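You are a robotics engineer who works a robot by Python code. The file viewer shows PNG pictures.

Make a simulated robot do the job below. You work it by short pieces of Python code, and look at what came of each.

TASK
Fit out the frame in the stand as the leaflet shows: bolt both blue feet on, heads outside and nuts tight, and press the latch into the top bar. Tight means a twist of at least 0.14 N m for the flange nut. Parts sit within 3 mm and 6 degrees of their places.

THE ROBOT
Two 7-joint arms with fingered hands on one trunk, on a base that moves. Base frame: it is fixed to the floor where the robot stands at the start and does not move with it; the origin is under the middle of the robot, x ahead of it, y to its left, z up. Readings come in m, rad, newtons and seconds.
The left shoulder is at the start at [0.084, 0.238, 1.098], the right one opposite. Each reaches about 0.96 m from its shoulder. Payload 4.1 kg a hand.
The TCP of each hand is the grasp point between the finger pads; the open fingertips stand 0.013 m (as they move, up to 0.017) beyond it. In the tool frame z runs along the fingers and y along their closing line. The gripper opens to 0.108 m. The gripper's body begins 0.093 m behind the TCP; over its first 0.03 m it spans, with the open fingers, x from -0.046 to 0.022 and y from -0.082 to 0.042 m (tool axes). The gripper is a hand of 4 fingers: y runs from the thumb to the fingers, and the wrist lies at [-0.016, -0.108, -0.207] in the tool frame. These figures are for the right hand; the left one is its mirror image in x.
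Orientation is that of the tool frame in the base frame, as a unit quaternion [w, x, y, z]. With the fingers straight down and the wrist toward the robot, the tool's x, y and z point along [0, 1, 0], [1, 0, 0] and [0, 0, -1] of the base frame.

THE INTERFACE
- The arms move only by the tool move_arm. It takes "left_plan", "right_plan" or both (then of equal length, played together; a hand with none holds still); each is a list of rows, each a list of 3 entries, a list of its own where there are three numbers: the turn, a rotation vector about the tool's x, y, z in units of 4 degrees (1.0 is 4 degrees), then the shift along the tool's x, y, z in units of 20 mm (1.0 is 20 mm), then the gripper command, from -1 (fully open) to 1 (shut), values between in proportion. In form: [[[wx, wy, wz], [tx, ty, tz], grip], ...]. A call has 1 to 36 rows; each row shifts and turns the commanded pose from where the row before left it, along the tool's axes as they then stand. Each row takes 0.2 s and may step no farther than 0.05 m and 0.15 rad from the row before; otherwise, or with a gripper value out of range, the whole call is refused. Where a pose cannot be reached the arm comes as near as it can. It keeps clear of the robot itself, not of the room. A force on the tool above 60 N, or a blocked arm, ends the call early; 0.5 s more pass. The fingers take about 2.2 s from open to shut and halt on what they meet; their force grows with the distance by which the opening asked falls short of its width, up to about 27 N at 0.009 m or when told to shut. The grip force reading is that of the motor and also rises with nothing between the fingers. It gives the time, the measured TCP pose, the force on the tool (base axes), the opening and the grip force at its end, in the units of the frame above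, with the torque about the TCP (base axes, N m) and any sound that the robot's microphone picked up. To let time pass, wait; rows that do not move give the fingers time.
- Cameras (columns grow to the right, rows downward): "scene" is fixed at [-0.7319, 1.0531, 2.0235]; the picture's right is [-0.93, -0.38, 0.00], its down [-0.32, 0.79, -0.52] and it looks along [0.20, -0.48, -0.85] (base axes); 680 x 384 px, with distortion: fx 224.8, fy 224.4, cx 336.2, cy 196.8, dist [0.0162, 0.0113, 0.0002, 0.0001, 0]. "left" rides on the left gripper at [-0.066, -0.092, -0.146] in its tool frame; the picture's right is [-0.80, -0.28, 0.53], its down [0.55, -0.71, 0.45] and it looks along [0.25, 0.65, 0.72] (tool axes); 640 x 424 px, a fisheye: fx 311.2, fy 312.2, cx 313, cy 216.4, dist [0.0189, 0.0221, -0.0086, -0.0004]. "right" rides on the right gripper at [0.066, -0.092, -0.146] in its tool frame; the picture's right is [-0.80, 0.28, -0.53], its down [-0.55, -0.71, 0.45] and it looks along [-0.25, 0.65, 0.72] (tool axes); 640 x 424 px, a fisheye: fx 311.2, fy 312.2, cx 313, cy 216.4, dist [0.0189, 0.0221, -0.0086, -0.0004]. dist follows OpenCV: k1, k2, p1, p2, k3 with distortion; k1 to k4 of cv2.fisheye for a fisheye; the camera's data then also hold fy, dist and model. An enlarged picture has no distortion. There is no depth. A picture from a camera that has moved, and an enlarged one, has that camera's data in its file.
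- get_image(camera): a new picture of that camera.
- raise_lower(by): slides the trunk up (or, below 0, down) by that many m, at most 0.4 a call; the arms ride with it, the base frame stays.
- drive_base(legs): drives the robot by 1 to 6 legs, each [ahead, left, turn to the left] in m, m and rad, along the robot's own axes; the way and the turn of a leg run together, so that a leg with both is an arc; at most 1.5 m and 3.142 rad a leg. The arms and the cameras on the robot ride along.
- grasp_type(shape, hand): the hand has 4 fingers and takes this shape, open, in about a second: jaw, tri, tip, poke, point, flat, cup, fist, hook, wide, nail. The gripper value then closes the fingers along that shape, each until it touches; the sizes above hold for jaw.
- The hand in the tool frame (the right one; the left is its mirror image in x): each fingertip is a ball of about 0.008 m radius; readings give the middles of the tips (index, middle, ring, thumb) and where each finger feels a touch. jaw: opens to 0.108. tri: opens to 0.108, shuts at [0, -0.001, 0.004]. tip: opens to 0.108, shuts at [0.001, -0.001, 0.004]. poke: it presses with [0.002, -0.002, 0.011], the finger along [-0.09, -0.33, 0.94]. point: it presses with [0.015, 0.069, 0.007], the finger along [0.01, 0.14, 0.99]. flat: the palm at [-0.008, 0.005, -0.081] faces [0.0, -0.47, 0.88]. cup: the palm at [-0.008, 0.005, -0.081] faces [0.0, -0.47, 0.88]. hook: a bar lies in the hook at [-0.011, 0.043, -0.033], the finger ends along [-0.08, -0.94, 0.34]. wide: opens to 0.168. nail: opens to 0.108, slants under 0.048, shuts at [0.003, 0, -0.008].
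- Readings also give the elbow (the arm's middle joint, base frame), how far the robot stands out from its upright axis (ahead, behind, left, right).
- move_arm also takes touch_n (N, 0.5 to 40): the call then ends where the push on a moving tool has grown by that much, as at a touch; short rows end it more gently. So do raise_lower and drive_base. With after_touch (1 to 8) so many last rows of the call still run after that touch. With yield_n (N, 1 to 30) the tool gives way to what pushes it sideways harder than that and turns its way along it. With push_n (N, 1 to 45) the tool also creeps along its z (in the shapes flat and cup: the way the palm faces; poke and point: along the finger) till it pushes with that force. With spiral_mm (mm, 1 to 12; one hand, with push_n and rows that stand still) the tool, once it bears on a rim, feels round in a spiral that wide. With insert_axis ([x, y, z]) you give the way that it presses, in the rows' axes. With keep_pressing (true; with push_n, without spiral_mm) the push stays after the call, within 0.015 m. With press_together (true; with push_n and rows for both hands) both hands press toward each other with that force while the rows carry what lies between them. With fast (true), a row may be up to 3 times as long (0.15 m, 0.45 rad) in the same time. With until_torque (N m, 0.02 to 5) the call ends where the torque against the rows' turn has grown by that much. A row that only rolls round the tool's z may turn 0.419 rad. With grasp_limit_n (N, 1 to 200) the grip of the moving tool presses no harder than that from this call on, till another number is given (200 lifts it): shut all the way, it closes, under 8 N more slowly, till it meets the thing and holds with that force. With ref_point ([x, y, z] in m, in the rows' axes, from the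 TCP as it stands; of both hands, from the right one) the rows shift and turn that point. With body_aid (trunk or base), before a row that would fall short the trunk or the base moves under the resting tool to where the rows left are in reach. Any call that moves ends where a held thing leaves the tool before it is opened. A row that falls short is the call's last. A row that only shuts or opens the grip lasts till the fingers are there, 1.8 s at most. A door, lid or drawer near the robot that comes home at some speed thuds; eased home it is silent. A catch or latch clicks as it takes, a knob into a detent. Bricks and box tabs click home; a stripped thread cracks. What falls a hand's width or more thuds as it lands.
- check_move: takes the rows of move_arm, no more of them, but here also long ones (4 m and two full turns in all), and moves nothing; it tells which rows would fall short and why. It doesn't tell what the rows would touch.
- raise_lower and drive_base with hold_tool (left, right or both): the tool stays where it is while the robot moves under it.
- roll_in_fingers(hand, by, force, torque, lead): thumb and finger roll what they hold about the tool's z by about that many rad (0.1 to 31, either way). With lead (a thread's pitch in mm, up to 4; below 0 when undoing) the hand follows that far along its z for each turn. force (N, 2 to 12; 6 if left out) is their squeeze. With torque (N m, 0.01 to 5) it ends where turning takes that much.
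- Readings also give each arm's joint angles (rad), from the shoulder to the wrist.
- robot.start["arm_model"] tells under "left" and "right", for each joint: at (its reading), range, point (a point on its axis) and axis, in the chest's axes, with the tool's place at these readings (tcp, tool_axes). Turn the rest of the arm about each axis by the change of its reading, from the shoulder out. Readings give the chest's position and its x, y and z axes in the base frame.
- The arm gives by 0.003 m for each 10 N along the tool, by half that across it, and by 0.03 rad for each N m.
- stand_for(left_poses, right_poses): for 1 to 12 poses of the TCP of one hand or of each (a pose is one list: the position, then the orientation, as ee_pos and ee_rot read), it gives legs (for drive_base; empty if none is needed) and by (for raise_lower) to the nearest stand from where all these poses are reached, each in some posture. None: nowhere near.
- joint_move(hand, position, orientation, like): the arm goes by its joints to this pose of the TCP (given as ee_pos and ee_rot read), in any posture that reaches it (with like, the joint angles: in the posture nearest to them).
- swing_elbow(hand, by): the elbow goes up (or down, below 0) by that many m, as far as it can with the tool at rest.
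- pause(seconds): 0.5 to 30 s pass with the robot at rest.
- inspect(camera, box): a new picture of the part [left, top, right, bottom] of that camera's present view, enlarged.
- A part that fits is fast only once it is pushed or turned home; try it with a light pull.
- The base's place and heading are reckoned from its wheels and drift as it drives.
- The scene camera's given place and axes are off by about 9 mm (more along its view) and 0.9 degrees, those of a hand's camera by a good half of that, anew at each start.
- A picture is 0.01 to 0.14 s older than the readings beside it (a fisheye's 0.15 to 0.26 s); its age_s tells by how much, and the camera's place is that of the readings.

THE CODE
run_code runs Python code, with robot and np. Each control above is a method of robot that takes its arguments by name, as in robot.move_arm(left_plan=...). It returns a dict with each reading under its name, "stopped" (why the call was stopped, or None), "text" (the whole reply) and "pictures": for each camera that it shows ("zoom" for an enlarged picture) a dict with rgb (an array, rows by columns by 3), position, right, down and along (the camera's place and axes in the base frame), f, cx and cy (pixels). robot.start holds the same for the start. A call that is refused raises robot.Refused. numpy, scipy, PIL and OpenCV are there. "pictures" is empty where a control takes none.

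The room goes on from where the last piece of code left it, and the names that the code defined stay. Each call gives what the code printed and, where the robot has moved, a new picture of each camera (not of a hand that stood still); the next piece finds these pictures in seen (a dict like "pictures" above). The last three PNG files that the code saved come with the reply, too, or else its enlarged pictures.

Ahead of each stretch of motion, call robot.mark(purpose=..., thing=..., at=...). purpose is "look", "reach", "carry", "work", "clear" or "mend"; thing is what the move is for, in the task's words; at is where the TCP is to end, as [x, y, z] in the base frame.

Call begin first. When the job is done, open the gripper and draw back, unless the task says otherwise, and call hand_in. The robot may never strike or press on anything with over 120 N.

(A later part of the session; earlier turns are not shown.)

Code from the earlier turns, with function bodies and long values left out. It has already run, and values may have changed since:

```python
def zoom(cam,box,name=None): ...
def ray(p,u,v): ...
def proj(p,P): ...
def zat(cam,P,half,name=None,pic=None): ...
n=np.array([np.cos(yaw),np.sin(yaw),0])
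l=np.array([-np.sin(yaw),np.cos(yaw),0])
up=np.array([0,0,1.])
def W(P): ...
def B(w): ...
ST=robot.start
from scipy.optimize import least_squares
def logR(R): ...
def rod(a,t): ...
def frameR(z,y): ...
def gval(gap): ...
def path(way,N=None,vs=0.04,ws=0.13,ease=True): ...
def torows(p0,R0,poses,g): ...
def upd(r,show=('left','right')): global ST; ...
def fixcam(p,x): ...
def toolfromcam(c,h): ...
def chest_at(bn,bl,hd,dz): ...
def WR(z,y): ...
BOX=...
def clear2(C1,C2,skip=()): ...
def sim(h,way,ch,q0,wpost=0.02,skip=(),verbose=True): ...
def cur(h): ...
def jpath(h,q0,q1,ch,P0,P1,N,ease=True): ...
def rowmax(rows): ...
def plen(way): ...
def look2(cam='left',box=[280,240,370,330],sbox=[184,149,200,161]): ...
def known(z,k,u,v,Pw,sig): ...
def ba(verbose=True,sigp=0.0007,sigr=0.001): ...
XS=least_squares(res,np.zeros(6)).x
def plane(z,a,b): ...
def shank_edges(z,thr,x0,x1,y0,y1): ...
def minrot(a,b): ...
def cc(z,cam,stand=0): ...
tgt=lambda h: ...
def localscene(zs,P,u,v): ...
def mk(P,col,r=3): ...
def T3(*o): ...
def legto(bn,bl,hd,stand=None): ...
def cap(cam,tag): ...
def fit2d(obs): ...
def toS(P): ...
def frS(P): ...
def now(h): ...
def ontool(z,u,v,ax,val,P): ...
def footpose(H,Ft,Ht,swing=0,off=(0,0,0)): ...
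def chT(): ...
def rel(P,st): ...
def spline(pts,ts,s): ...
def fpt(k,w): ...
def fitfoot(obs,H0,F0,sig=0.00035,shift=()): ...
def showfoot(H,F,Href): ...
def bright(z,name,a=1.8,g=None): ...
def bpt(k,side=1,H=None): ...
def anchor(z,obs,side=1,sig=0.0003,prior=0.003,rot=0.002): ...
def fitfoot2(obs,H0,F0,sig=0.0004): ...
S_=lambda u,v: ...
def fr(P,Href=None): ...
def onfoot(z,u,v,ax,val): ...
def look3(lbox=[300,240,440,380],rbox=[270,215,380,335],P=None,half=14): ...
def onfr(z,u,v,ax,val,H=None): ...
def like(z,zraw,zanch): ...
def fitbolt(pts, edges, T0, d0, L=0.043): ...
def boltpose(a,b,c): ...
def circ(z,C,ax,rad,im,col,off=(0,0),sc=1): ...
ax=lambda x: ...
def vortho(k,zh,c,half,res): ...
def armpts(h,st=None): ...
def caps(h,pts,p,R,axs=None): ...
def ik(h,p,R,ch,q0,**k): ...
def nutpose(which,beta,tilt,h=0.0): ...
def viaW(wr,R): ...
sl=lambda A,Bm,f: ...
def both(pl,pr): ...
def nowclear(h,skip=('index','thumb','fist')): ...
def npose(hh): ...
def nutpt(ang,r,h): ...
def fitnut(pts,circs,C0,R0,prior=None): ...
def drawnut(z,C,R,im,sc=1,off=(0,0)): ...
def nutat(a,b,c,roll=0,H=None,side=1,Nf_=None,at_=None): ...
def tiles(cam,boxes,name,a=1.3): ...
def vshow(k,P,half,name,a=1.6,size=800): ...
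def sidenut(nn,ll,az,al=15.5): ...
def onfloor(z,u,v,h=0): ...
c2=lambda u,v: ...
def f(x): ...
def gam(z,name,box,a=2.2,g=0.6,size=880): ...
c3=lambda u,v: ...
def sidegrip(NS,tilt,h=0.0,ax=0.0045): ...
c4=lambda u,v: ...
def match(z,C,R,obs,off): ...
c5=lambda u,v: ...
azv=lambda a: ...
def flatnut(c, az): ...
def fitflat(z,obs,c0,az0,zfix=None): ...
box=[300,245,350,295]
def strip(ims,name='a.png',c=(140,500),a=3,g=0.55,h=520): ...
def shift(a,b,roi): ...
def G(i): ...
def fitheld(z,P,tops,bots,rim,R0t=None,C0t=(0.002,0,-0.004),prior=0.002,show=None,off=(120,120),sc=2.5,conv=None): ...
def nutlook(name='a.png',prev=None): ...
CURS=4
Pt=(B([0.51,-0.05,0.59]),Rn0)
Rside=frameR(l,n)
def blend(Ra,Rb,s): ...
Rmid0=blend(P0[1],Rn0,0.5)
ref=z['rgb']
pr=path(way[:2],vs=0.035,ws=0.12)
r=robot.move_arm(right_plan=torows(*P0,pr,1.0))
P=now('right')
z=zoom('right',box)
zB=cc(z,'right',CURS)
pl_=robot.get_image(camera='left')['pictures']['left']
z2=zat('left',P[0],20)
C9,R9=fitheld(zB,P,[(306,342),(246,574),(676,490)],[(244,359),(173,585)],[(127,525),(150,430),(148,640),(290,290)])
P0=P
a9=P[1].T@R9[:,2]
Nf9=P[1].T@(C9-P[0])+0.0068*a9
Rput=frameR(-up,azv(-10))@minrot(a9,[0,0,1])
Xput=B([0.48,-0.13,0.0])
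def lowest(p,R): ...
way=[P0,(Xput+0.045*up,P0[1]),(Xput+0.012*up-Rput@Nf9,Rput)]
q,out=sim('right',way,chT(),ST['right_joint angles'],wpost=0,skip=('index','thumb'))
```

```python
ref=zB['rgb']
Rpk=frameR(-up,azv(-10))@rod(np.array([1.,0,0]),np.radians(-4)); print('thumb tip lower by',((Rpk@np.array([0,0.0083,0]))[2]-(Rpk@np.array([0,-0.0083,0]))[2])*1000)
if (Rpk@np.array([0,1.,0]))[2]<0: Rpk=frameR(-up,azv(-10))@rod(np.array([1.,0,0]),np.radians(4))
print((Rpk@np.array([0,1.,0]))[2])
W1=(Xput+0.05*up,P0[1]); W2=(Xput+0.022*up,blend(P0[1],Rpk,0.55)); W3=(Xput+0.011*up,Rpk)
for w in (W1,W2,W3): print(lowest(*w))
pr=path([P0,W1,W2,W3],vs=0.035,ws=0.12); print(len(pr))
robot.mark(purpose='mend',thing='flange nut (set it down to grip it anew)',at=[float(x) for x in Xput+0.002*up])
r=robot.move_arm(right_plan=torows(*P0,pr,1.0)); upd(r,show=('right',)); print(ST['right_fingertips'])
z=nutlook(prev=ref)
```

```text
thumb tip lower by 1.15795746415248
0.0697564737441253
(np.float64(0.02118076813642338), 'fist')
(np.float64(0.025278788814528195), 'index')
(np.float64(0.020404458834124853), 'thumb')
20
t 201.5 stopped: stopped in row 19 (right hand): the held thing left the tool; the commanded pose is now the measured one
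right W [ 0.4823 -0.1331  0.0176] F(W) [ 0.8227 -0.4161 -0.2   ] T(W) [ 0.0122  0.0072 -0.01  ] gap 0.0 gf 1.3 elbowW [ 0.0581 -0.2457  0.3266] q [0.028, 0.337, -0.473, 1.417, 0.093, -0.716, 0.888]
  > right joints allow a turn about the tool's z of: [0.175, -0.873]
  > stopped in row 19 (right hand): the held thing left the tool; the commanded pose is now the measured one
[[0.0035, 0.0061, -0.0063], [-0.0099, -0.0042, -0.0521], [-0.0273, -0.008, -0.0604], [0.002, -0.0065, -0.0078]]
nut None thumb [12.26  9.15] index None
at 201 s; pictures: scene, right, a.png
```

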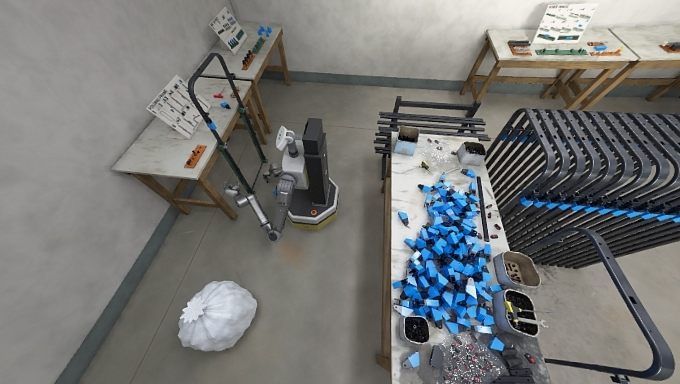

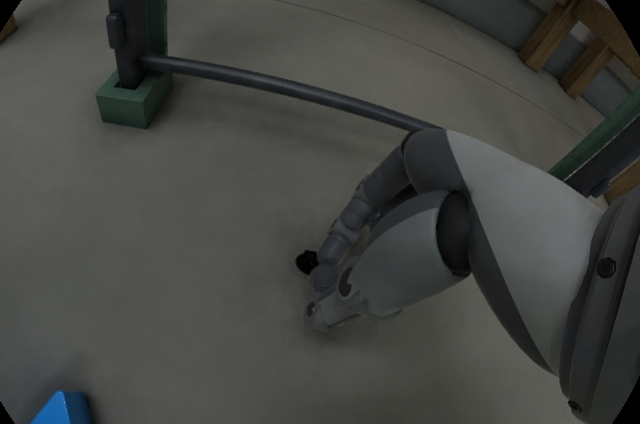

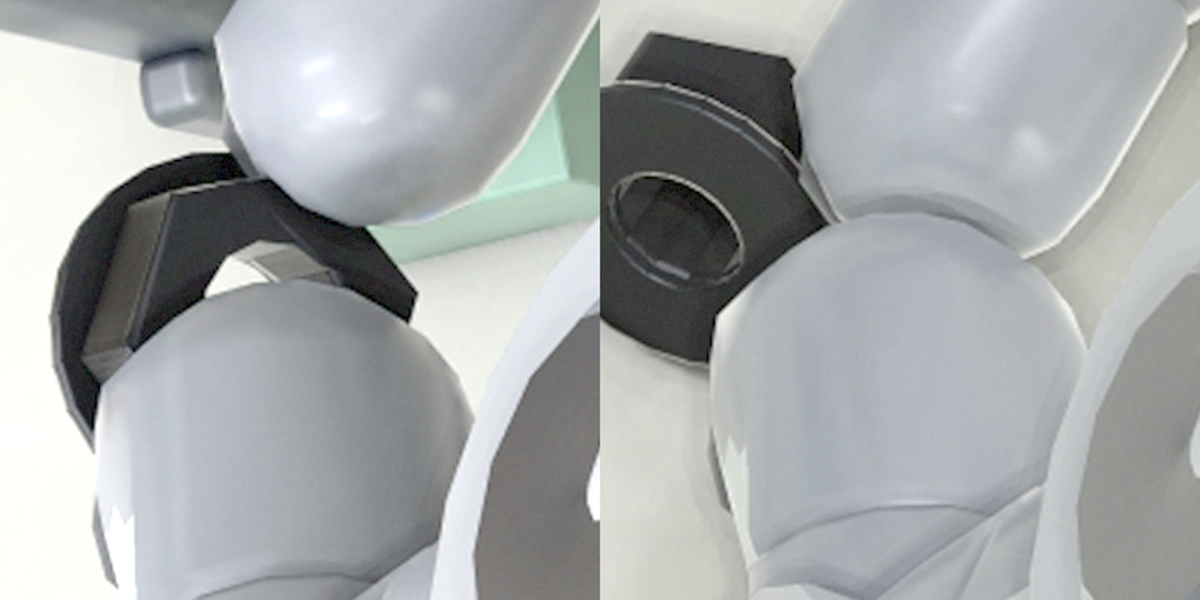

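```python
zL=cc(z2,'left',CURS)
# shift the left view so that the nut's flange centre falls on its picture
Xf=P0[0]+P0[1]@Nf9; o,d=ray(zL,*c4(396,438)); e=(Xf-o)-d*((Xf-o)@d); print('view offset mm',e*1000); zL['position']=zL['position']+e
print('view dir in tool',P0[1].T@d)
def toolray(z,P,u,v):
    o,d=ray(z,u,v); return P[1].T@(o-P[0]),P[1].T@d
def meet(r1,r2):
    A=sum(np.eye(3)-np.outer(d,d) for o,d in (r1,r2)); b=sum((np.eye(3)-np.outer(d,d))@o for o,d in (r1,r2)); X=np.linalg.solve(A,b)
    return (X*1000).round(1),round(np.linalg.norm(np.cross(X-r1[0],r1[1]))*2000,1)
PA=frS(toolfromcam(robot.get_image(camera='right')['pictures']['right'],'right'))
z=zoom('right',[290,170,420,350]); zN=cc(z,'right',CURS); zO=dict(zN)
for nm,pl2,pr2 in (('index DIP cap',(427,94),(364,256)),('thumb IP cap',(845,668),(235,738)),('thumb ball',(590,490),(307,575))):
    print(nm,meet(toolray(zL,P0,*c4(*pl2)),toolray(zN,PA,*c5(*pr2))))
for nm,p in (('index nail tip',(372,350)),('index nail base',(365,275)),('thumb nail tip',(480,505)),('thumb nail base',(548,575))):
    print(nm,[(ontool(zL,*c4(*p),0,x,P0)*1000).round(1) for x in (0.002,0.004)])
```

```text
view offset mm [-0.5158  0.4451 -0.9984]
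view dir in tool [-0.5982  0.6042 -0.5264]
index DIP cap (array([ 10.2,  29.6, -14.8]), np.float64(0.5))
thumb IP cap (array([  8.6, -34.1, -15.8]), np.float64(0.4))
thumb ball (array([ 3.2, -9.2, -8.7]), np.float64(2.2))
index nail tip [array([ 2. , 11.4,  0.7]), array([4. , 9.3, 2.5])]
index nail base [array([ 2. , 19.3, -3.6]), array([ 4. , 17.2, -1.8])]
thumb nail tip [array([ 2. , -5.9,  0.5]), array([ 4. , -7.9,  2.3])]
thumb nail base [array([  2. , -13.7,  -1.3]), array([  4. , -15.7,   0.5])]
at 201 s; pictures: 739_zoom.png
```

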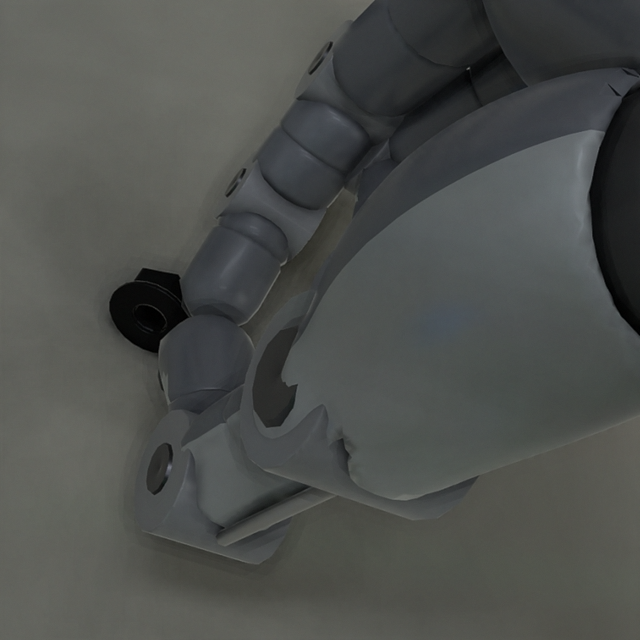

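```python
z=zoom('right',[288,243,328,283]); zB=cc(z,'right',CURS); gam(zB,'a.png',[120,120,520,520],3.2,0.55,1000); P=now('right'); print(W(P[0]),np.stack([W(P[1][:,i]) for i in range(3)]).round(2))
```

```text
[ 0.4801 -0.1336  0.0171] [[ 0.24  0.93  0.27]
 [ 0.97 -0.23 -0.09]
 [-0.02  0.29 -0.96]]
at 201 s; pictures: a.png
```

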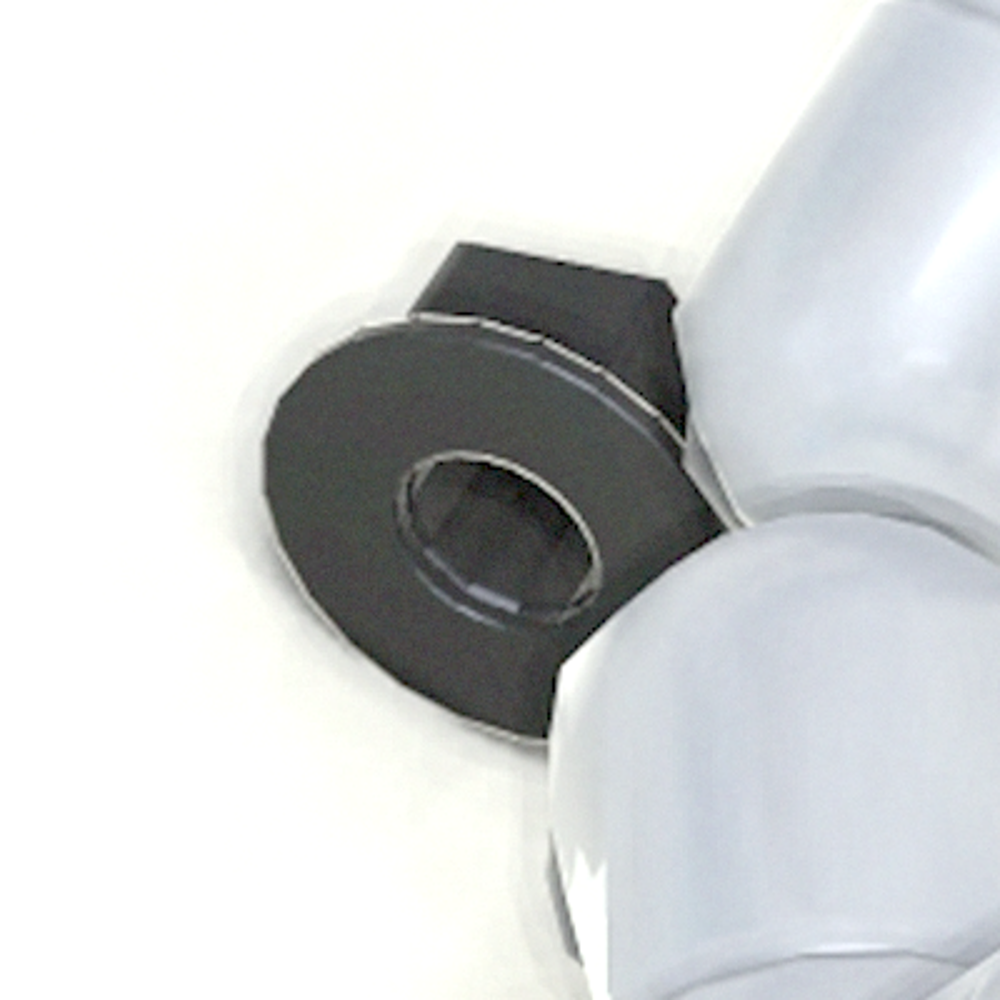

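```python
rim=[(264,470),(280,400),(362,335),(430,322),(545,345),(650,420),(720,520),(290,580),(345,645),(440,705),(530,742)]
hole=[(399,490),(460,453),(560,500),(602,570),(560,622),(440,590)]
best=[]
for az in range(0,360,30):
  for el in (15,80):
    c=B(onfloor(zB,*c4(500,537),0.008))
    def mk(x):
        a=np.cos(x[4])*azv(np.degrees(x[3]))+np.sin(x[4])*up; return c+x[:3]*1e-3,a
    def f(x):
        cf,a=mk(x); r=[]
        for pts_,rad in ((rim,0.0084),(hole,0.0036)):
            for p in pts_:
                o,d=ray(zB,*c4(*p)); X=o+d*((cf-o)@a)/(d@a); r.append((np.linalg.norm(X-cf)-rad)/0.0002)
        return r
    s=least_squares(f,[0,0,0,np.radians(az),np.radians(el)]); cf,a=mk(s.x)
    if a@(zB['position']-cf)<0: a=-a
    best.append((round(s.cost,1),W(cf).round(4).tolist(),round(np.degrees(np.arctan2(a@l,a@n)),1),round(np.degrees(np.arcsin(a[2])),1)))
print(sorted(set((b[0],tuple(b[1]),b[2],b[3]) for b in best))[:5])
```

```text
[(np.float64(5.1), (0.4886, -0.1252, 0.0085), np.float64(155.1), np.float64(17.9)), (np.float64(13.3), (0.4893, -0.1255, 0.0076), np.float64(-24.7), np.float64(72.2)), (np.float64(27927625.0), (0.4889, -0.1254, 0.008), np.float64(-151.3), np.float64(-15.5))]
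at 201 s; pictures: none, as the robot has not moved
```

```python
Fv=azv(155); cf=B([0.4886,-0.1252,0.008]); Q=cf+0.0022*Fv; Q[2]=0.0003
Rpk=frameR(-up,-Fv)@rod(np.array([1.,0,0]),np.radians(-4)); print((Rpk@np.array([0,1.,0]))[2])
IB=np.array([0.0010,0.0236,-0.0075]); atb=lambda f,h:(Q+1e-3*(f*Fv+h*up)-Rpk@IB,Rpk)
P0=now('right'); g=gval(0.03)
W1=(P0[0]+0.010*up,P0[1]); W2=atb(-23,30)
pr=[W1]+path([W1,W2],N=4,ease=False)+[atb(-23,22),atb(-23,15),atb(-23,11.5)]
gs=[1.0,0.85,0.7,0.55,g,g,g,g]
print(rowmax(torows(*P0,pr,gs)))
robot.mark(purpose='mend',thing='flange nut (tip it onto its flange)',at=[float(x) for x in atb(-4,17)[0]])
r=robot.move_arm(right_plan=torows(*P0,pr,gs),grasp_limit_n=5); upd(r,show=('right',)); print(ST['right_fingertips'])
z=zoom('right',[295,220,365,290]); zB=cc(z,'right',CURS); J=gam(zB,'a.png',[0,0,640,640],3.0,0.55,960)
```

```text
0.0697564737441253
(np.float64(0.09452103441595072), np.float64(0.009999999999999997))
t 204.3 stopped: None
right W [ 0.4876 -0.1237  0.0028] F(W) [ 0.019 -1.14  -0.4  ] T(W) [-0.0025 -0.0097 -0.01  ] gap 0.0289 gf 0.0 elbowW [ 0.0796 -0.2044  0.3152] q [0.077, 0.236, -0.613, 1.236, -0.522, -0.895, 1.407]
  > right joints allow a turn about the tool's z of: [0.0, -2.793]
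[[0.0013, 0.0219, -0.0075], [-0.0093, -0.004, -0.0504], [-0.0273, -0.008, -0.0604], [0.0002, -0.0224, -0.0087]]
at 204 s; pictures: scene, right, a.png
```

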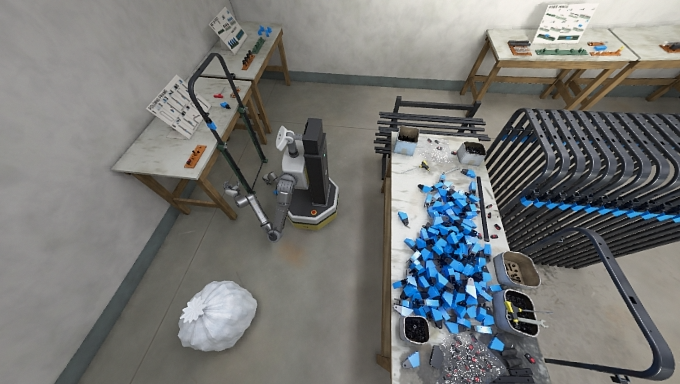

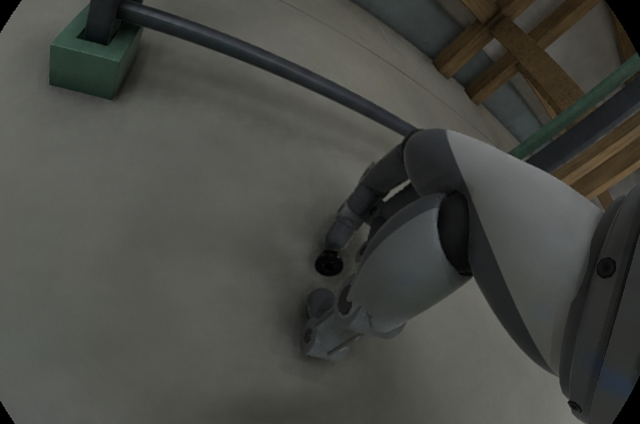

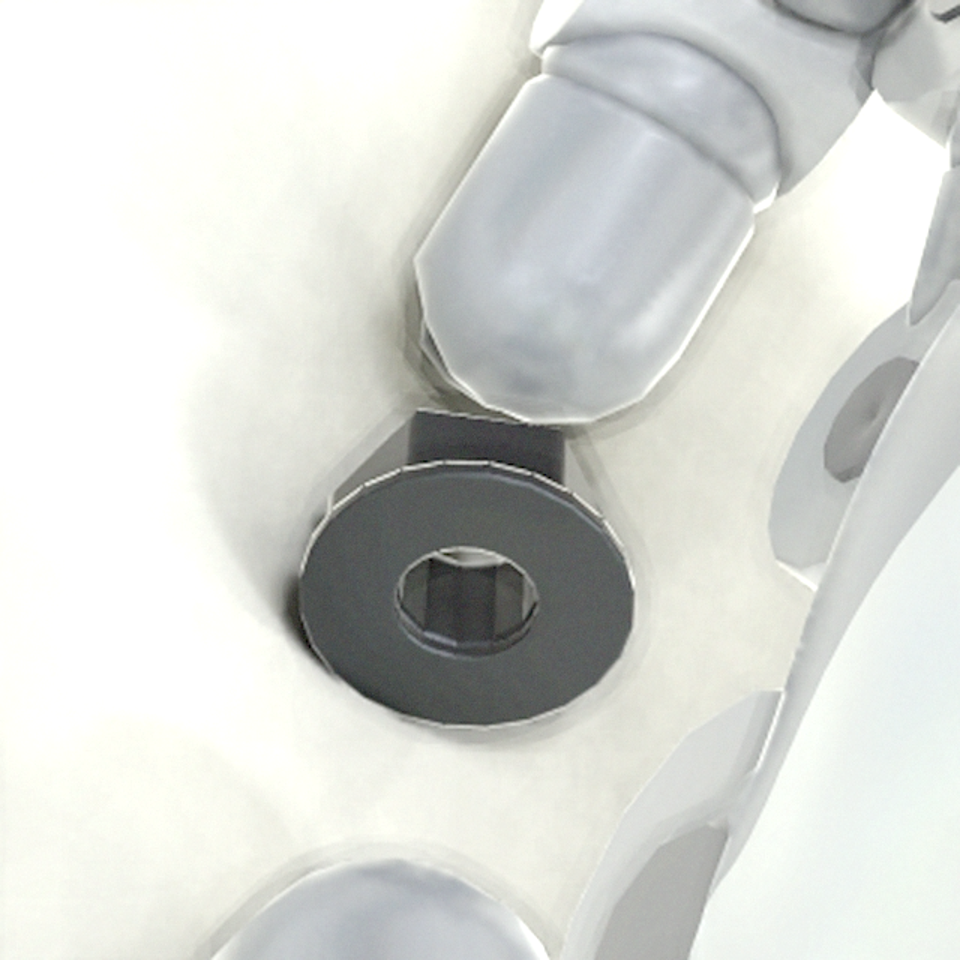

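```python
P=now('right')
def fitflange(z,rim,hole,conv,c,az,el):
    def mk(x): return c+x[:3]*1e-3,np.cos(x[4])*azv(np.degrees(x[3]))+np.sin(x[4])*up
    def f(x):
        cf,a=mk(x); r=[]
        for pts_,rad in ((rim,0.0084),(hole,0.0036)):
            for p in pts_:
                o,d=ray(z,*conv(*p)); X=o+d*((cf-o)@a)/(d@a); r.append((np.linalg.norm(X-cf)-rad)/0.0002)
        return r+[(cf[2]-0.008)/0.001]
    s=least_squares(f,[0,0,0,np.radians(az),np.radians(el)]); cf,a=mk(s.x); print(s.cost,W(cf),np.degrees(s.x[3:])); return cf,a
cf2,a2=fitflange(zB,[(299,595),(330,515),(400,474),(470,468),(560,492),(636,600),(590,690),(470,728),(380,708),(320,655)],[(397,597),(465,546),(539,600),(470,657)],c5,cf,155,16)
print('flange centre in tool',(P[1].T@(cf2-P[0])*1000).round(1),(P[1].T@a2).round(2),'index',(ontool(zB,*c5(560,285),2,-0.0075,P)*1000).round(1))
ib=P[0]+P[1]@np.array([0.0013,0.023,-0.0075]); Q2=cf2+0.0022*Fv; Q2[2]=cf2[2]-0.008
print('index rel pivot',(ib-Q2)@Fv*1000,(ib-Q2)@np.cross(up,Fv)*1000,(ib-Q2)[2]*1000)
```

```text
1.1306586109737762 [ 0.4873 -0.1253  0.0084] [153.4512  16.9112]
flange centre in tool [ 1.2  2.9 -6.7] [ 0.02 -0.93 -0.35] index [ 1.6 23.1 -7.5]
index rel pivot -22.208967517537754 -0.016423736741556325 10.143357209583082
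at 204 s; pictures: none, as the robot has not moved
```

```python
P0=P; pr=[(P0[0]+1e-3*((f+22.2)*Fv+(h-10.1)*up),P0[1]) for f,h in [(-19.5,10.6),(-17,11.8),(-14.5,13.3),(-12,14.4),(-9.5,15.2),(-7,15.8),(-4.5,17)]]
r=robot.move_arm(right_plan=torows(*P0,pr,g),touch_n=4); upd(r,show=('right',))
z=zoom('right',[290,230,360,300]); zB=cc(z,'right',CURS); J=gam(zB,'a.png',[0,0,640,640],3.0,0.55,960)
```

```text
t 206.1 stopped: None
right W [ 0.4722 -0.1181  0.0092] F(W) [-0.5586 -0.1672  0.    ] T(W) [-0.0097  0.0025  0.03  ] gap 0.0289 gf 0.0 elbowW [ 0.0667 -0.2157  0.3161] q [0.052, 0.265, -0.663, 1.307, -0.517, -0.948, 1.433]
  > right joints allow a turn about the tool's z of: [0.0, -6.283]
at 206 s; pictures: scene, right, a.png
```

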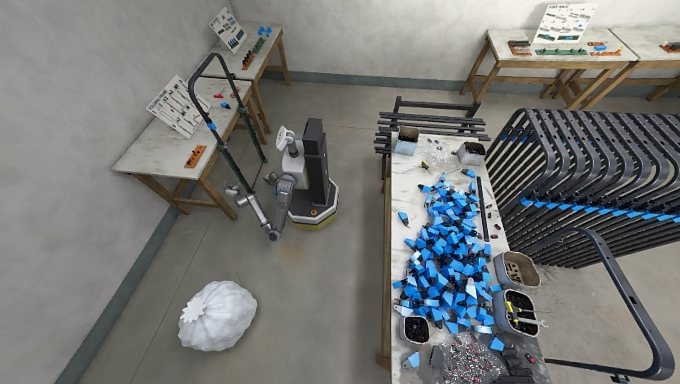

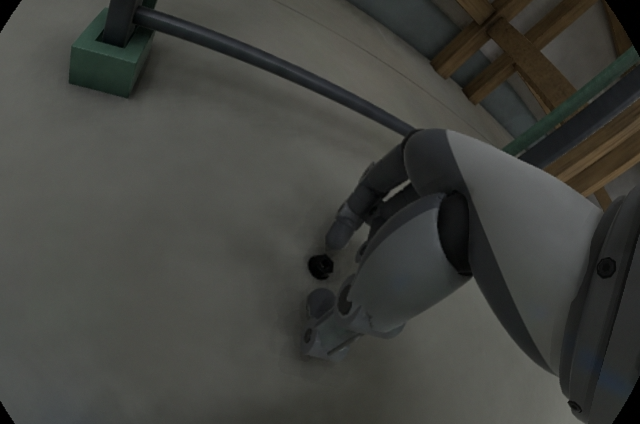

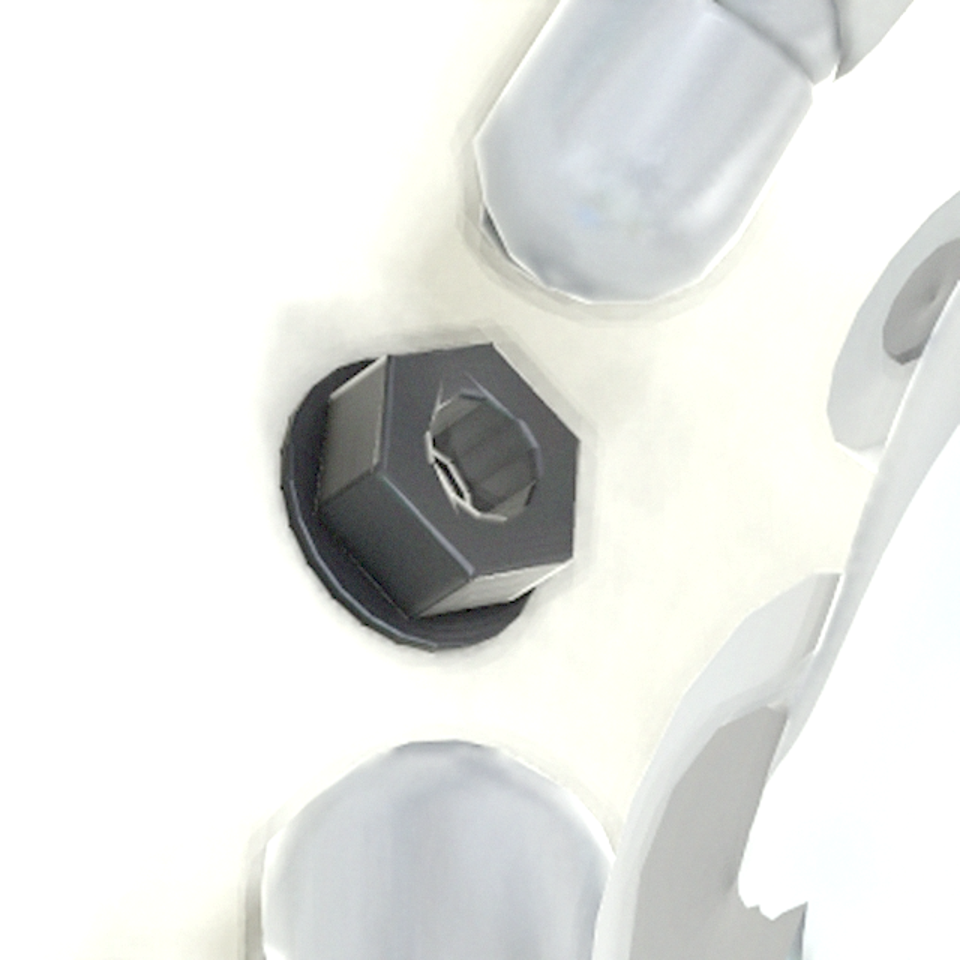

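```python
P0=now('right')
c0=B(onfloor(zB,*c5(481,458),0.0072))
C6,R6,az6=fitflat(zB,[(*c5(*p),0) for p in [(390,355),(492,343),(579,440),(573,559),(473,575),(380,472)]]+[(*c5(316,511),0.006),(*c5(414,618),0.006),(*c5(329,396),0.006)],c0,-25,zfix=0.007)
print('tool',(P0[1].T@(C6-P0[0])*1000).round(1))
Rg=frameR(-up,azv(az6))@rod(np.array([0,0,1.]),np.radians(2.0))@rod(np.array([1.,0,0]),np.radians(-4.0))
fl=C6-0.0068*up; Pg=(fl-Rg@np.array([0.002,-0.0008,0.0008]),Rg); print(np.degrees(logR(P0[1].T@Rg)),(Pg[0]-P0[0])*1000)
g=gval(0.023)
pr=[(P0[0]+(Pg[0]+0.009*up-P0[0])*s,blend(P0[1],Rg,s)) for s in (0.5,1.0)]+[(Pg[0]+h*up,Rg) for h in (0.006,0.004,0.002,0.0,-0.0015,-0.003,-0.0045)]
robot.mark(purpose='mend',thing='flange nut (take it with both nails under the flange)',at=[float(x) for x in Pg[0]])
r=robot.move_arm(right_plan=torows(*P0,pr,[gval(0.028),gval(0.025)]+[g]*7),touch_n=4.5); upd(r,show=('right',)); print(ST['right_fingertips'])
P=now('right'); z=zoom('right',[290,230,360,300]); zB=cc(z,'right',CURS); J=gam(zB,'a.png',[0,0,640,640],3.0,0.55,960)
```

```text
res [ 0.9 -0.6  0.2 -1.8  1.6 -0.4  0.6 -1.4 -0.4  0.9 -0.8  0.3  0.6  2.6 -3.6 -0.9  1.1  1.3 -1.3]
nut top [ 0.4803 -0.1234  0.0061] corner az -15.319949787844143
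tool [-0.7 11.1  4. ]
[-0.1545  0.5822 -7.8426] [11.6626 -4.8764 -9.2332]
t 208.5 stopped: stopped in row 9 (right hand): the force on the tool changed by as much as was asked; the commanded pose now lies on the row's line, as far along as the tool got
right W [ 0.4815 -0.1252  0.0014] F(W) [-0.3895 -0.3135  1.7   ] T(W) [ 0.0049  0.0194 -0.02  ] gap 0.023 gf 0.1 elbowW [ 0.0751 -0.2299  0.3202] q [0.073, 0.316, -0.688, 1.274, -0.469, -0.824, 1.365]
  > right_touch: [-, -, -, [0.0047, -0.0162, 0.0]]
  > right joints allow a turn about the tool's z of: [0.175, -2.793]
  > stopped in row 9 (right hand): the force on the tool changed by as much as was asked; the commanded pose now lies on the row's line, as far along as the tool got
[[0.002, 0.0202, -0.0072], [-0.0093, -0.004, -0.0504], [-0.0273, -0.008, -0.0604], [0.0004, -0.0203, -0.0088]]
at 208 s; pictures: scene, right, a.png
```

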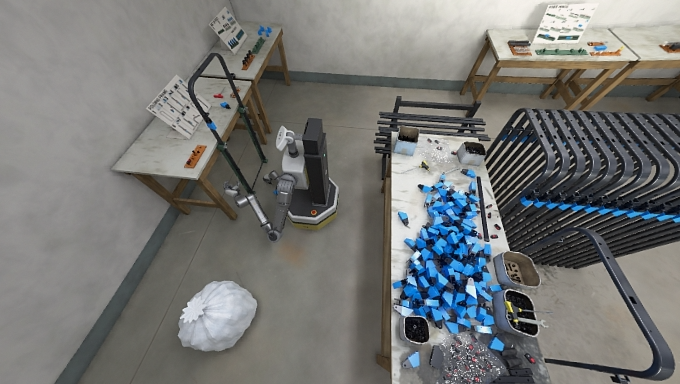

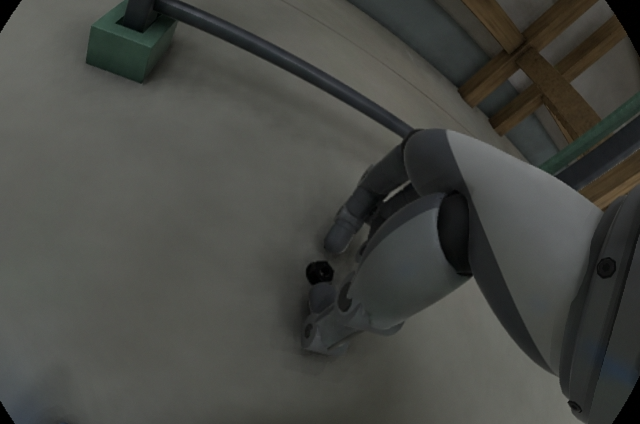

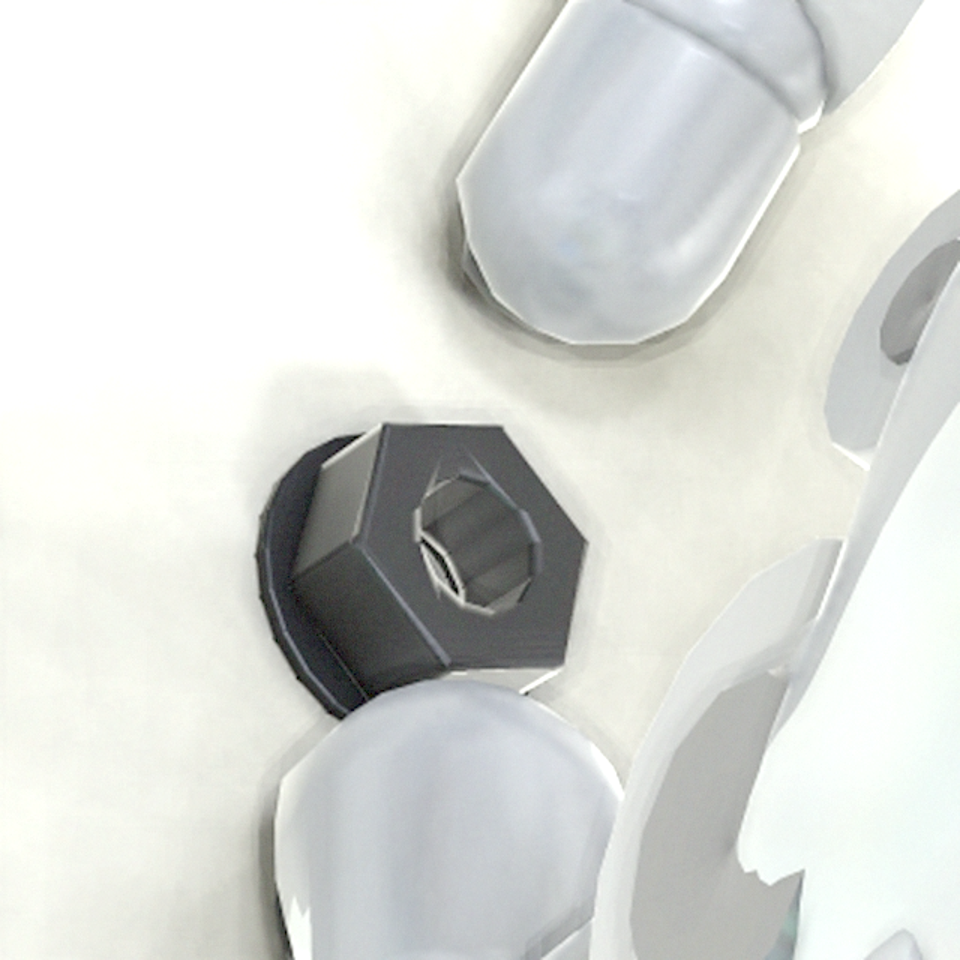

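```python
print('nut top in tool',(ontool(zB,*c5(475,545),2,-0.0057,P)*1000).round(1))
r=robot.move_arm(right_plan=[[[0,0.5,0],[0,0,0.0],g],[[0,0.5,0],[0,0,0.0],g]],push_n=4); upd(r,show=('right',)); print(ST['right_fingertips'])
P=now('right'); z=zoom('right',[290,230,360,300]); zB=cc(z,'right',CURS); J=gam(zB,'a.png',[0,0,640,640],3.0,0.55,960)
print(np.stack([W(P[1][:,i]) for i in range(3)]).round(3))
```

```text
nut top in tool [ 2.8 -0.5 -5.7]
t 209.2 stopped: None
right W [ 0.4815 -0.1254  0.0003] F(W) [-0.9443  0.3439  2.6   ] T(W) [0.0608 0.0361 0.03  ] gap 0.0232 gf 0.1 elbowW [ 0.0712 -0.2396  0.3239] q [0.058, 0.333, -0.674, 1.283, -0.447, -0.747, 1.382]
  > right_touch: [-, -, -, [0.0041, -0.0172, -0.0001]]
  > right joints allow a turn about the tool's z of: [0.175, -2.793]
[[0.002, 0.0202, -0.0072], [-0.0093, -0.004, -0.0504], [-0.0273, -0.008, -0.0604], [0.0004, -0.0203, -0.0088]]
[[ 0.291  0.954  0.067]
 [ 0.953 -0.296  0.071]
 [ 0.088  0.044 -0.995]]
at 209 s; pictures: scene, right, a.png
```

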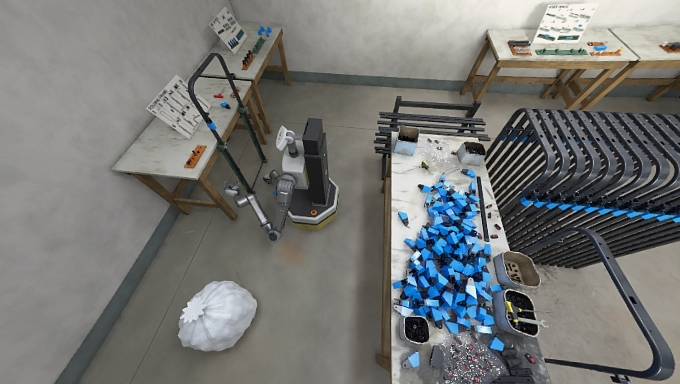

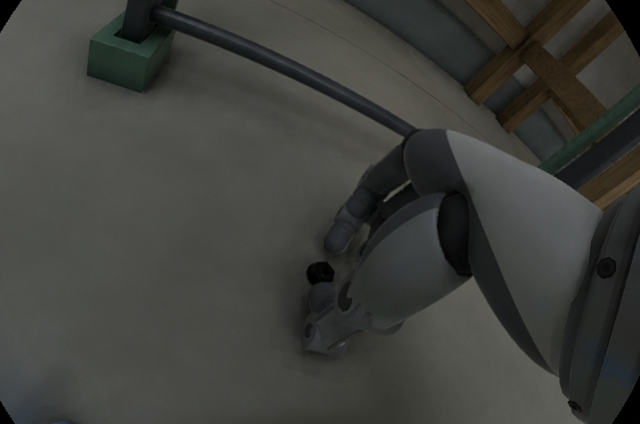

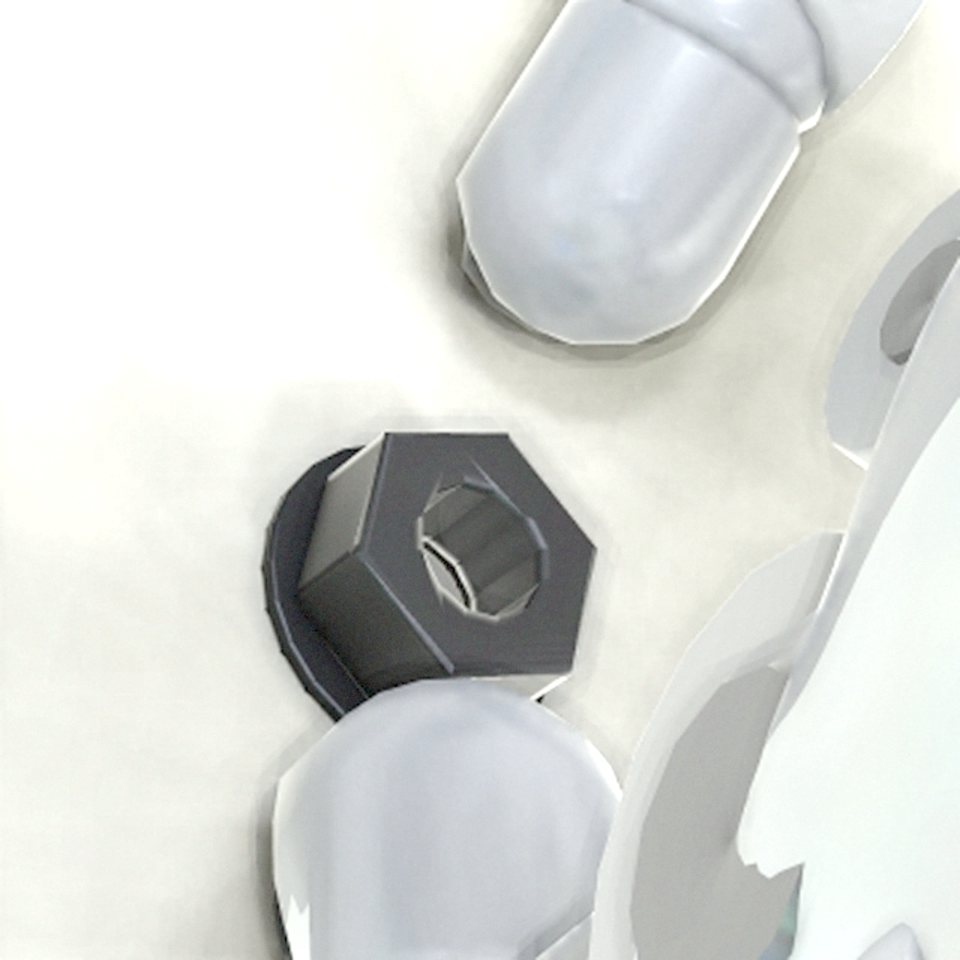

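```python
r=robot.move_arm(right_plan=[[[0,0,0],[0,0,0],1.0]],grasp_limit_n=5,push_n=3.5); upd(r,show=('right',)); print(ST['right_fingertips'])
ims=[zoom('right',box)['rgb']]
r=robot.move_arm(right_plan=[[[0,0,0],[0,0,-0.4],1.0]]); upd(r,show=('right',)); print(ST['right_fingertips'])
z=zoom('right',box); zB=cc(z,'right',CURS); ims.append(z['rgb']); strip(ims,'b.png'); J=gam(zB,'a.png',[120,120,520,520],3.2,0.55,1000); P=now('right')
```

```text
t 210.9 stopped: None
right W [ 0.4822 -0.1244 -0.0002] F(W) [ 0.2413 -0.2679  3.4   ] T(W) [0.0293 0.0338 0.07  ] gap 0.0101 gf 4.7 elbowW [ 0.0719 -0.2369  0.3242] q [0.058, 0.332, -0.672, 1.278, -0.454, -0.744, 1.388]
  > right_touch: [[0.0026, 0.0059, -0.0071], -, -, [0.0011, -0.01, -0.0024]]
  > right joints allow a turn about the tool's z of: [0.175, -2.793]
[[0.0027, 0.012, -0.0083], [-0.0088, -0.0036, -0.0589], [-0.0267, -0.0068, -0.0672], [0.0014, -0.0142, -0.0085]]
t 211.6 stopped: None
right W [ 0.4804 -0.1257  0.0081] F(W) [0.2926 0.3382 0.2   ] T(W) [ 0.0095 -0.0437  0.02  ] gap 0.009 gf 5.0 elbowW [ 0.0678 -0.2436  0.3232] q [0.049, 0.339, -0.672, 1.314, -0.442, -0.766, 1.37]
  > right_touch: [[0.003, 0.006, -0.0064], -, -, [0.0021, -0.0067, -0.0061]]
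  > right joints allow a turn about the tool's z of: [0.175, -6.283]
[[0.0031, 0.0111, -0.0073], [-0.0085, -0.004, -0.0618], [-0.0261, -0.0058, -0.0692], [0.0008, -0.013, -0.009]]
at 212 s; pictures: scene, right, b.png, a.png
```

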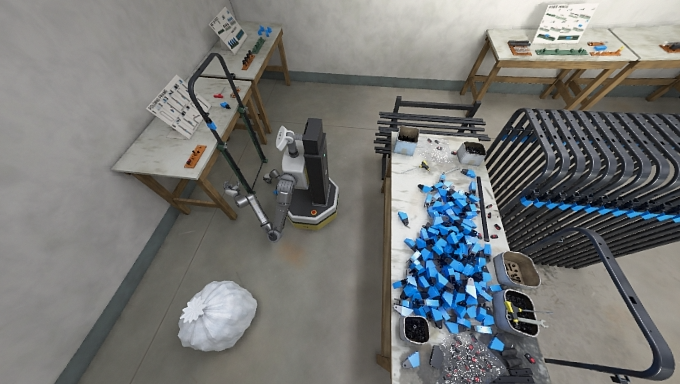

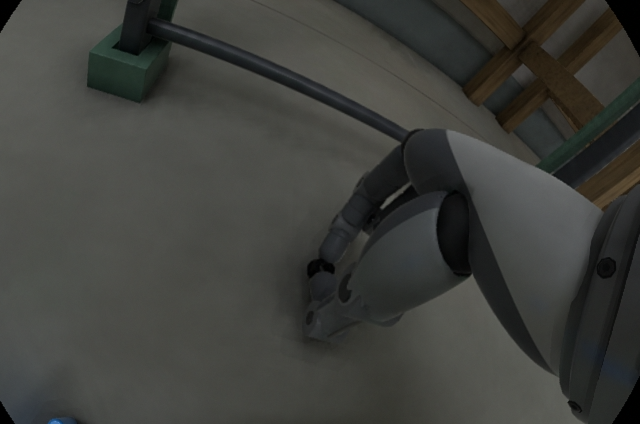

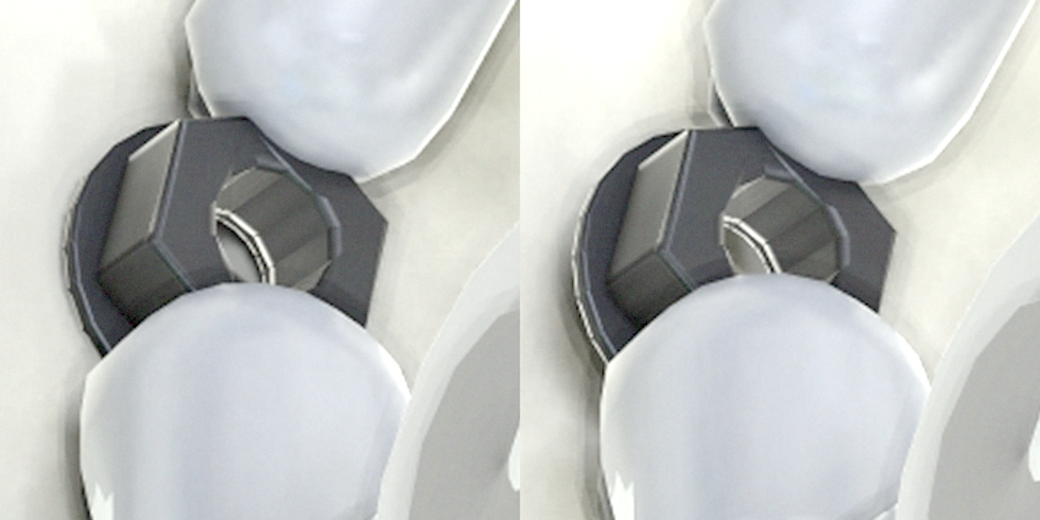

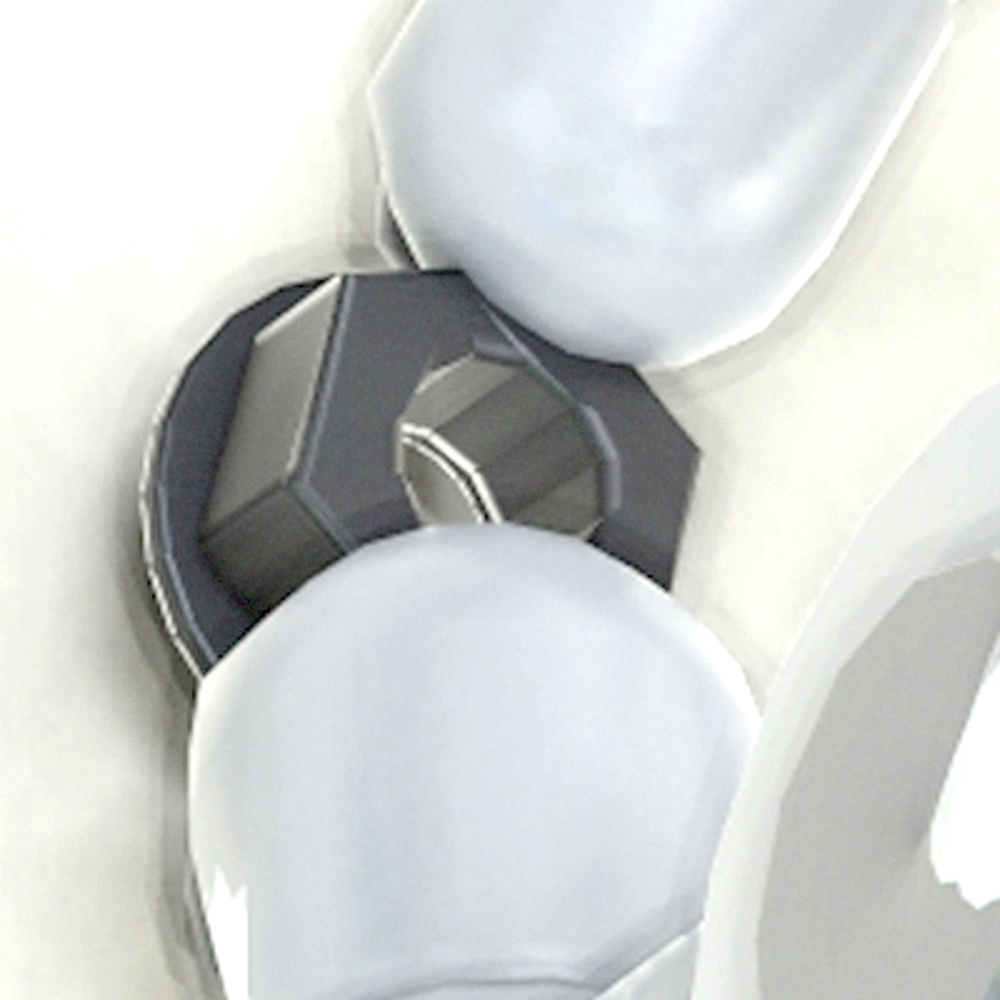

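```python
C8,R8=fitheld(zB,P,[(341,275),(293,485),(699,453)],[(255,340),(202,540)],[(139,500),(160,395),(160,610),(270,295)],C0t=(0.002,0,-0.007))
Ct=P[1].T@(C8-P[0]); at=P[1].T@R8[:,2]; Nf=Ct+0.0068*at; print(Ct,at,Nf)
zs=fixcam(robot.get_image(camera='scene')['pictures']['scene'],XS)
print('sack',onfloor(zs,190,310,0.5),onfloor(zs,245,290,0.2),onfloor(zs,255,320,0.1))
PEG={'R':B([0.7425,0.1107,0.779]),'L':B([0.7425,0.1465,0.779])}
BOX['sockB']=([0.733,0.175,0.76],[0.753,0.196,0.808]); BOX['latch']=([0.725,0.24,0.76],[0.76,0.29,0.81])
def pegpose(phi,tilt=0,h=0,peg='R',a=None,F=None):
    a=at if a is None else a; F=Nf if F is None else F
    R=frameR(-up,azv(phi))@rod(np.array([0,1.,0]),-np.radians(tilt))@minrot(a,[0,0,1]); return PEG[peg]+h*up-R@F,R
q0=np.array(ST['right_joint angles'])
for bl in (0.10,0.2,0.3,0.4):
  for phi in (-15,-35,-55):
    ch=chest_at(-0.05,bl,0,0); Pp=pegpose(phi,5)
    chL=chest_at(-0.05,bl,0,-0.4); Pa=(B([0.50,bl-0.03,0.47]),Pp[1]); Pz=(B([0.48,bl-0.226,0.01]),P[1])
    q,_=sim('right',[Pz,Pa],chL,q0,wpost=0,verbose=False)
    print(bl,phi,end=' '); sim('right',[(Pa[0]+0.4*up,Pa[1]),(B([0.62,0.19,0.87]),Pp[1]),(Pp[0]+0.04*up,Pp[1]),Pp],ch,q,wpost=0,skip=('index','thumb','fist'))
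```

```text
res [ 0.6 -0.4  0.6 -0.1  0.7 -0.4 -0.2 -0.1 -0.1  0.   0.7 -0.3 -1.3  0.9 -1.3  1.2  0.8  1.5 -0.4  0.2  0.5 -0.2 -0.1 -0.1  0.1]
top [ 3.5  0.6 -6.2] axis [-0.052  0.03   0.998] corner [ 0.063  0.998 -0.026]
[ 0.0035  0.0006 -0.0062] [-0.0521  0.0297  0.9982] [0.0032 0.0008 0.0006]
sack [0.4622 1.1651 0.5   ] [0.2942 0.9843 0.2   ] [0.188  1.1656 0.1   ]
0.1 -15 right err 0.031 margin 0.03 q [ 1.01 -0.19 -0.23  0.9  -0.26 -1.44  0.82] elbow [ 0.34 -0.    0.91] (np.float64(0.005), 'palm', 'footL', [0.54, 0.11, 0.87])
0.1 -35 right err 0.085 margin 0.03 q [ 1.12 -0.22 -0.26  0.69 -0.31 -1.52  1.21] elbow [0.35 0.02 0.94] (np.float64(0.006), 'palm', 'footL', [0.54, 0.11, 0.87])
0.1 -55 right err 0.159 margin 0.03 q [ 1.41 -0.26 -0.36  0.14 -0.1  -1.46  1.62] elbow [0.36 0.06 1.03] (np.float64(0.01), 'palm', 'footL', [0.54, 0.11, 0.87])
0.2 -15 right err 0.019 margin 0.03 q [ 0.9  -0.14 -0.05  1.09 -0.33 -1.46  0.59] elbow [0.33 0.06 0.87] (np.float64(0.006), 'wrist', 'footL', [0.74, 0.11, 0.81])
0.2 -35 right err 0.070 margin 0.03 q [ 0.97 -0.17 -0.05  0.94 -0.47 -1.54  0.96] elbow [0.34 0.08 0.9 ] (np.float64(0.042), 'wrist', 'footL', [0.74, 0.11, 0.81])
0.2 -55 right err 0.141 margin 0.03 q [ 1.1  -0.2   0.03  0.69 -0.58 -1.62  1.32] elbow [0.36 0.1  0.93] (np.float64(0.052), 'palm', 'footL', [0.68, 0.15, 0.84])
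0.3 -15 right err 0.019 margin 0.03 q [ 0.85 -0.05  0.07  1.2  -0.28 -1.47  0.42] elbow [0.33 0.12 0.86] (np.float64(0.005), 'wrist', 'footL', [0.74, 0.11, 0.81])
0.3 -35 right err 0.065 margin 0.03 q [ 0.9  -0.09  0.09  1.08 -0.49 -1.52  0.76] elbow [0.34 0.14 0.88] (np.float64(0.041), 'wrist', 'footL', [0.74, 0.11, 0.81])
0.3 -55 right err 0.132 margin 0.03 q [ 1.   -0.13  0.18  0.88 -0.67 -1.59  1.1 ] elbow [0.35 0.16 0.9 ] (np.float64(0.053), 'palm', 'footL', [0.66, 0.16, 0.85])
0.4 -15 right err 0.024 margin 0.03 q [ 0.83  0.05  0.2   1.23 -0.21 -1.45  0.25] elbow [0.33 0.18 0.86] (np.float64(0.004), 'wrist', 'footL', [0.74, 0.11, 0.81])
0.4 -35 right err 0.067 margin 0.03 q [ 0.87  0.01  0.21  1.13 -0.44 -1.49  0.6 ] elbow [0.34 0.2  0.87] (np.float64(0.04), 'wrist', 'footL', [0.74, 0.11, 0.81])
0.4 -55 right err 0.132 margin 0.03 q [ 0.96 -0.03  0.28  0.96 -0.66 -1.54  0.94] elbow [0.36 0.22 0.89] (np.float64(0.052), 'palm', 'footL', [0.68, 0.15, 0.85])
at 212 s; pictures: none, as the robot has not moved
```

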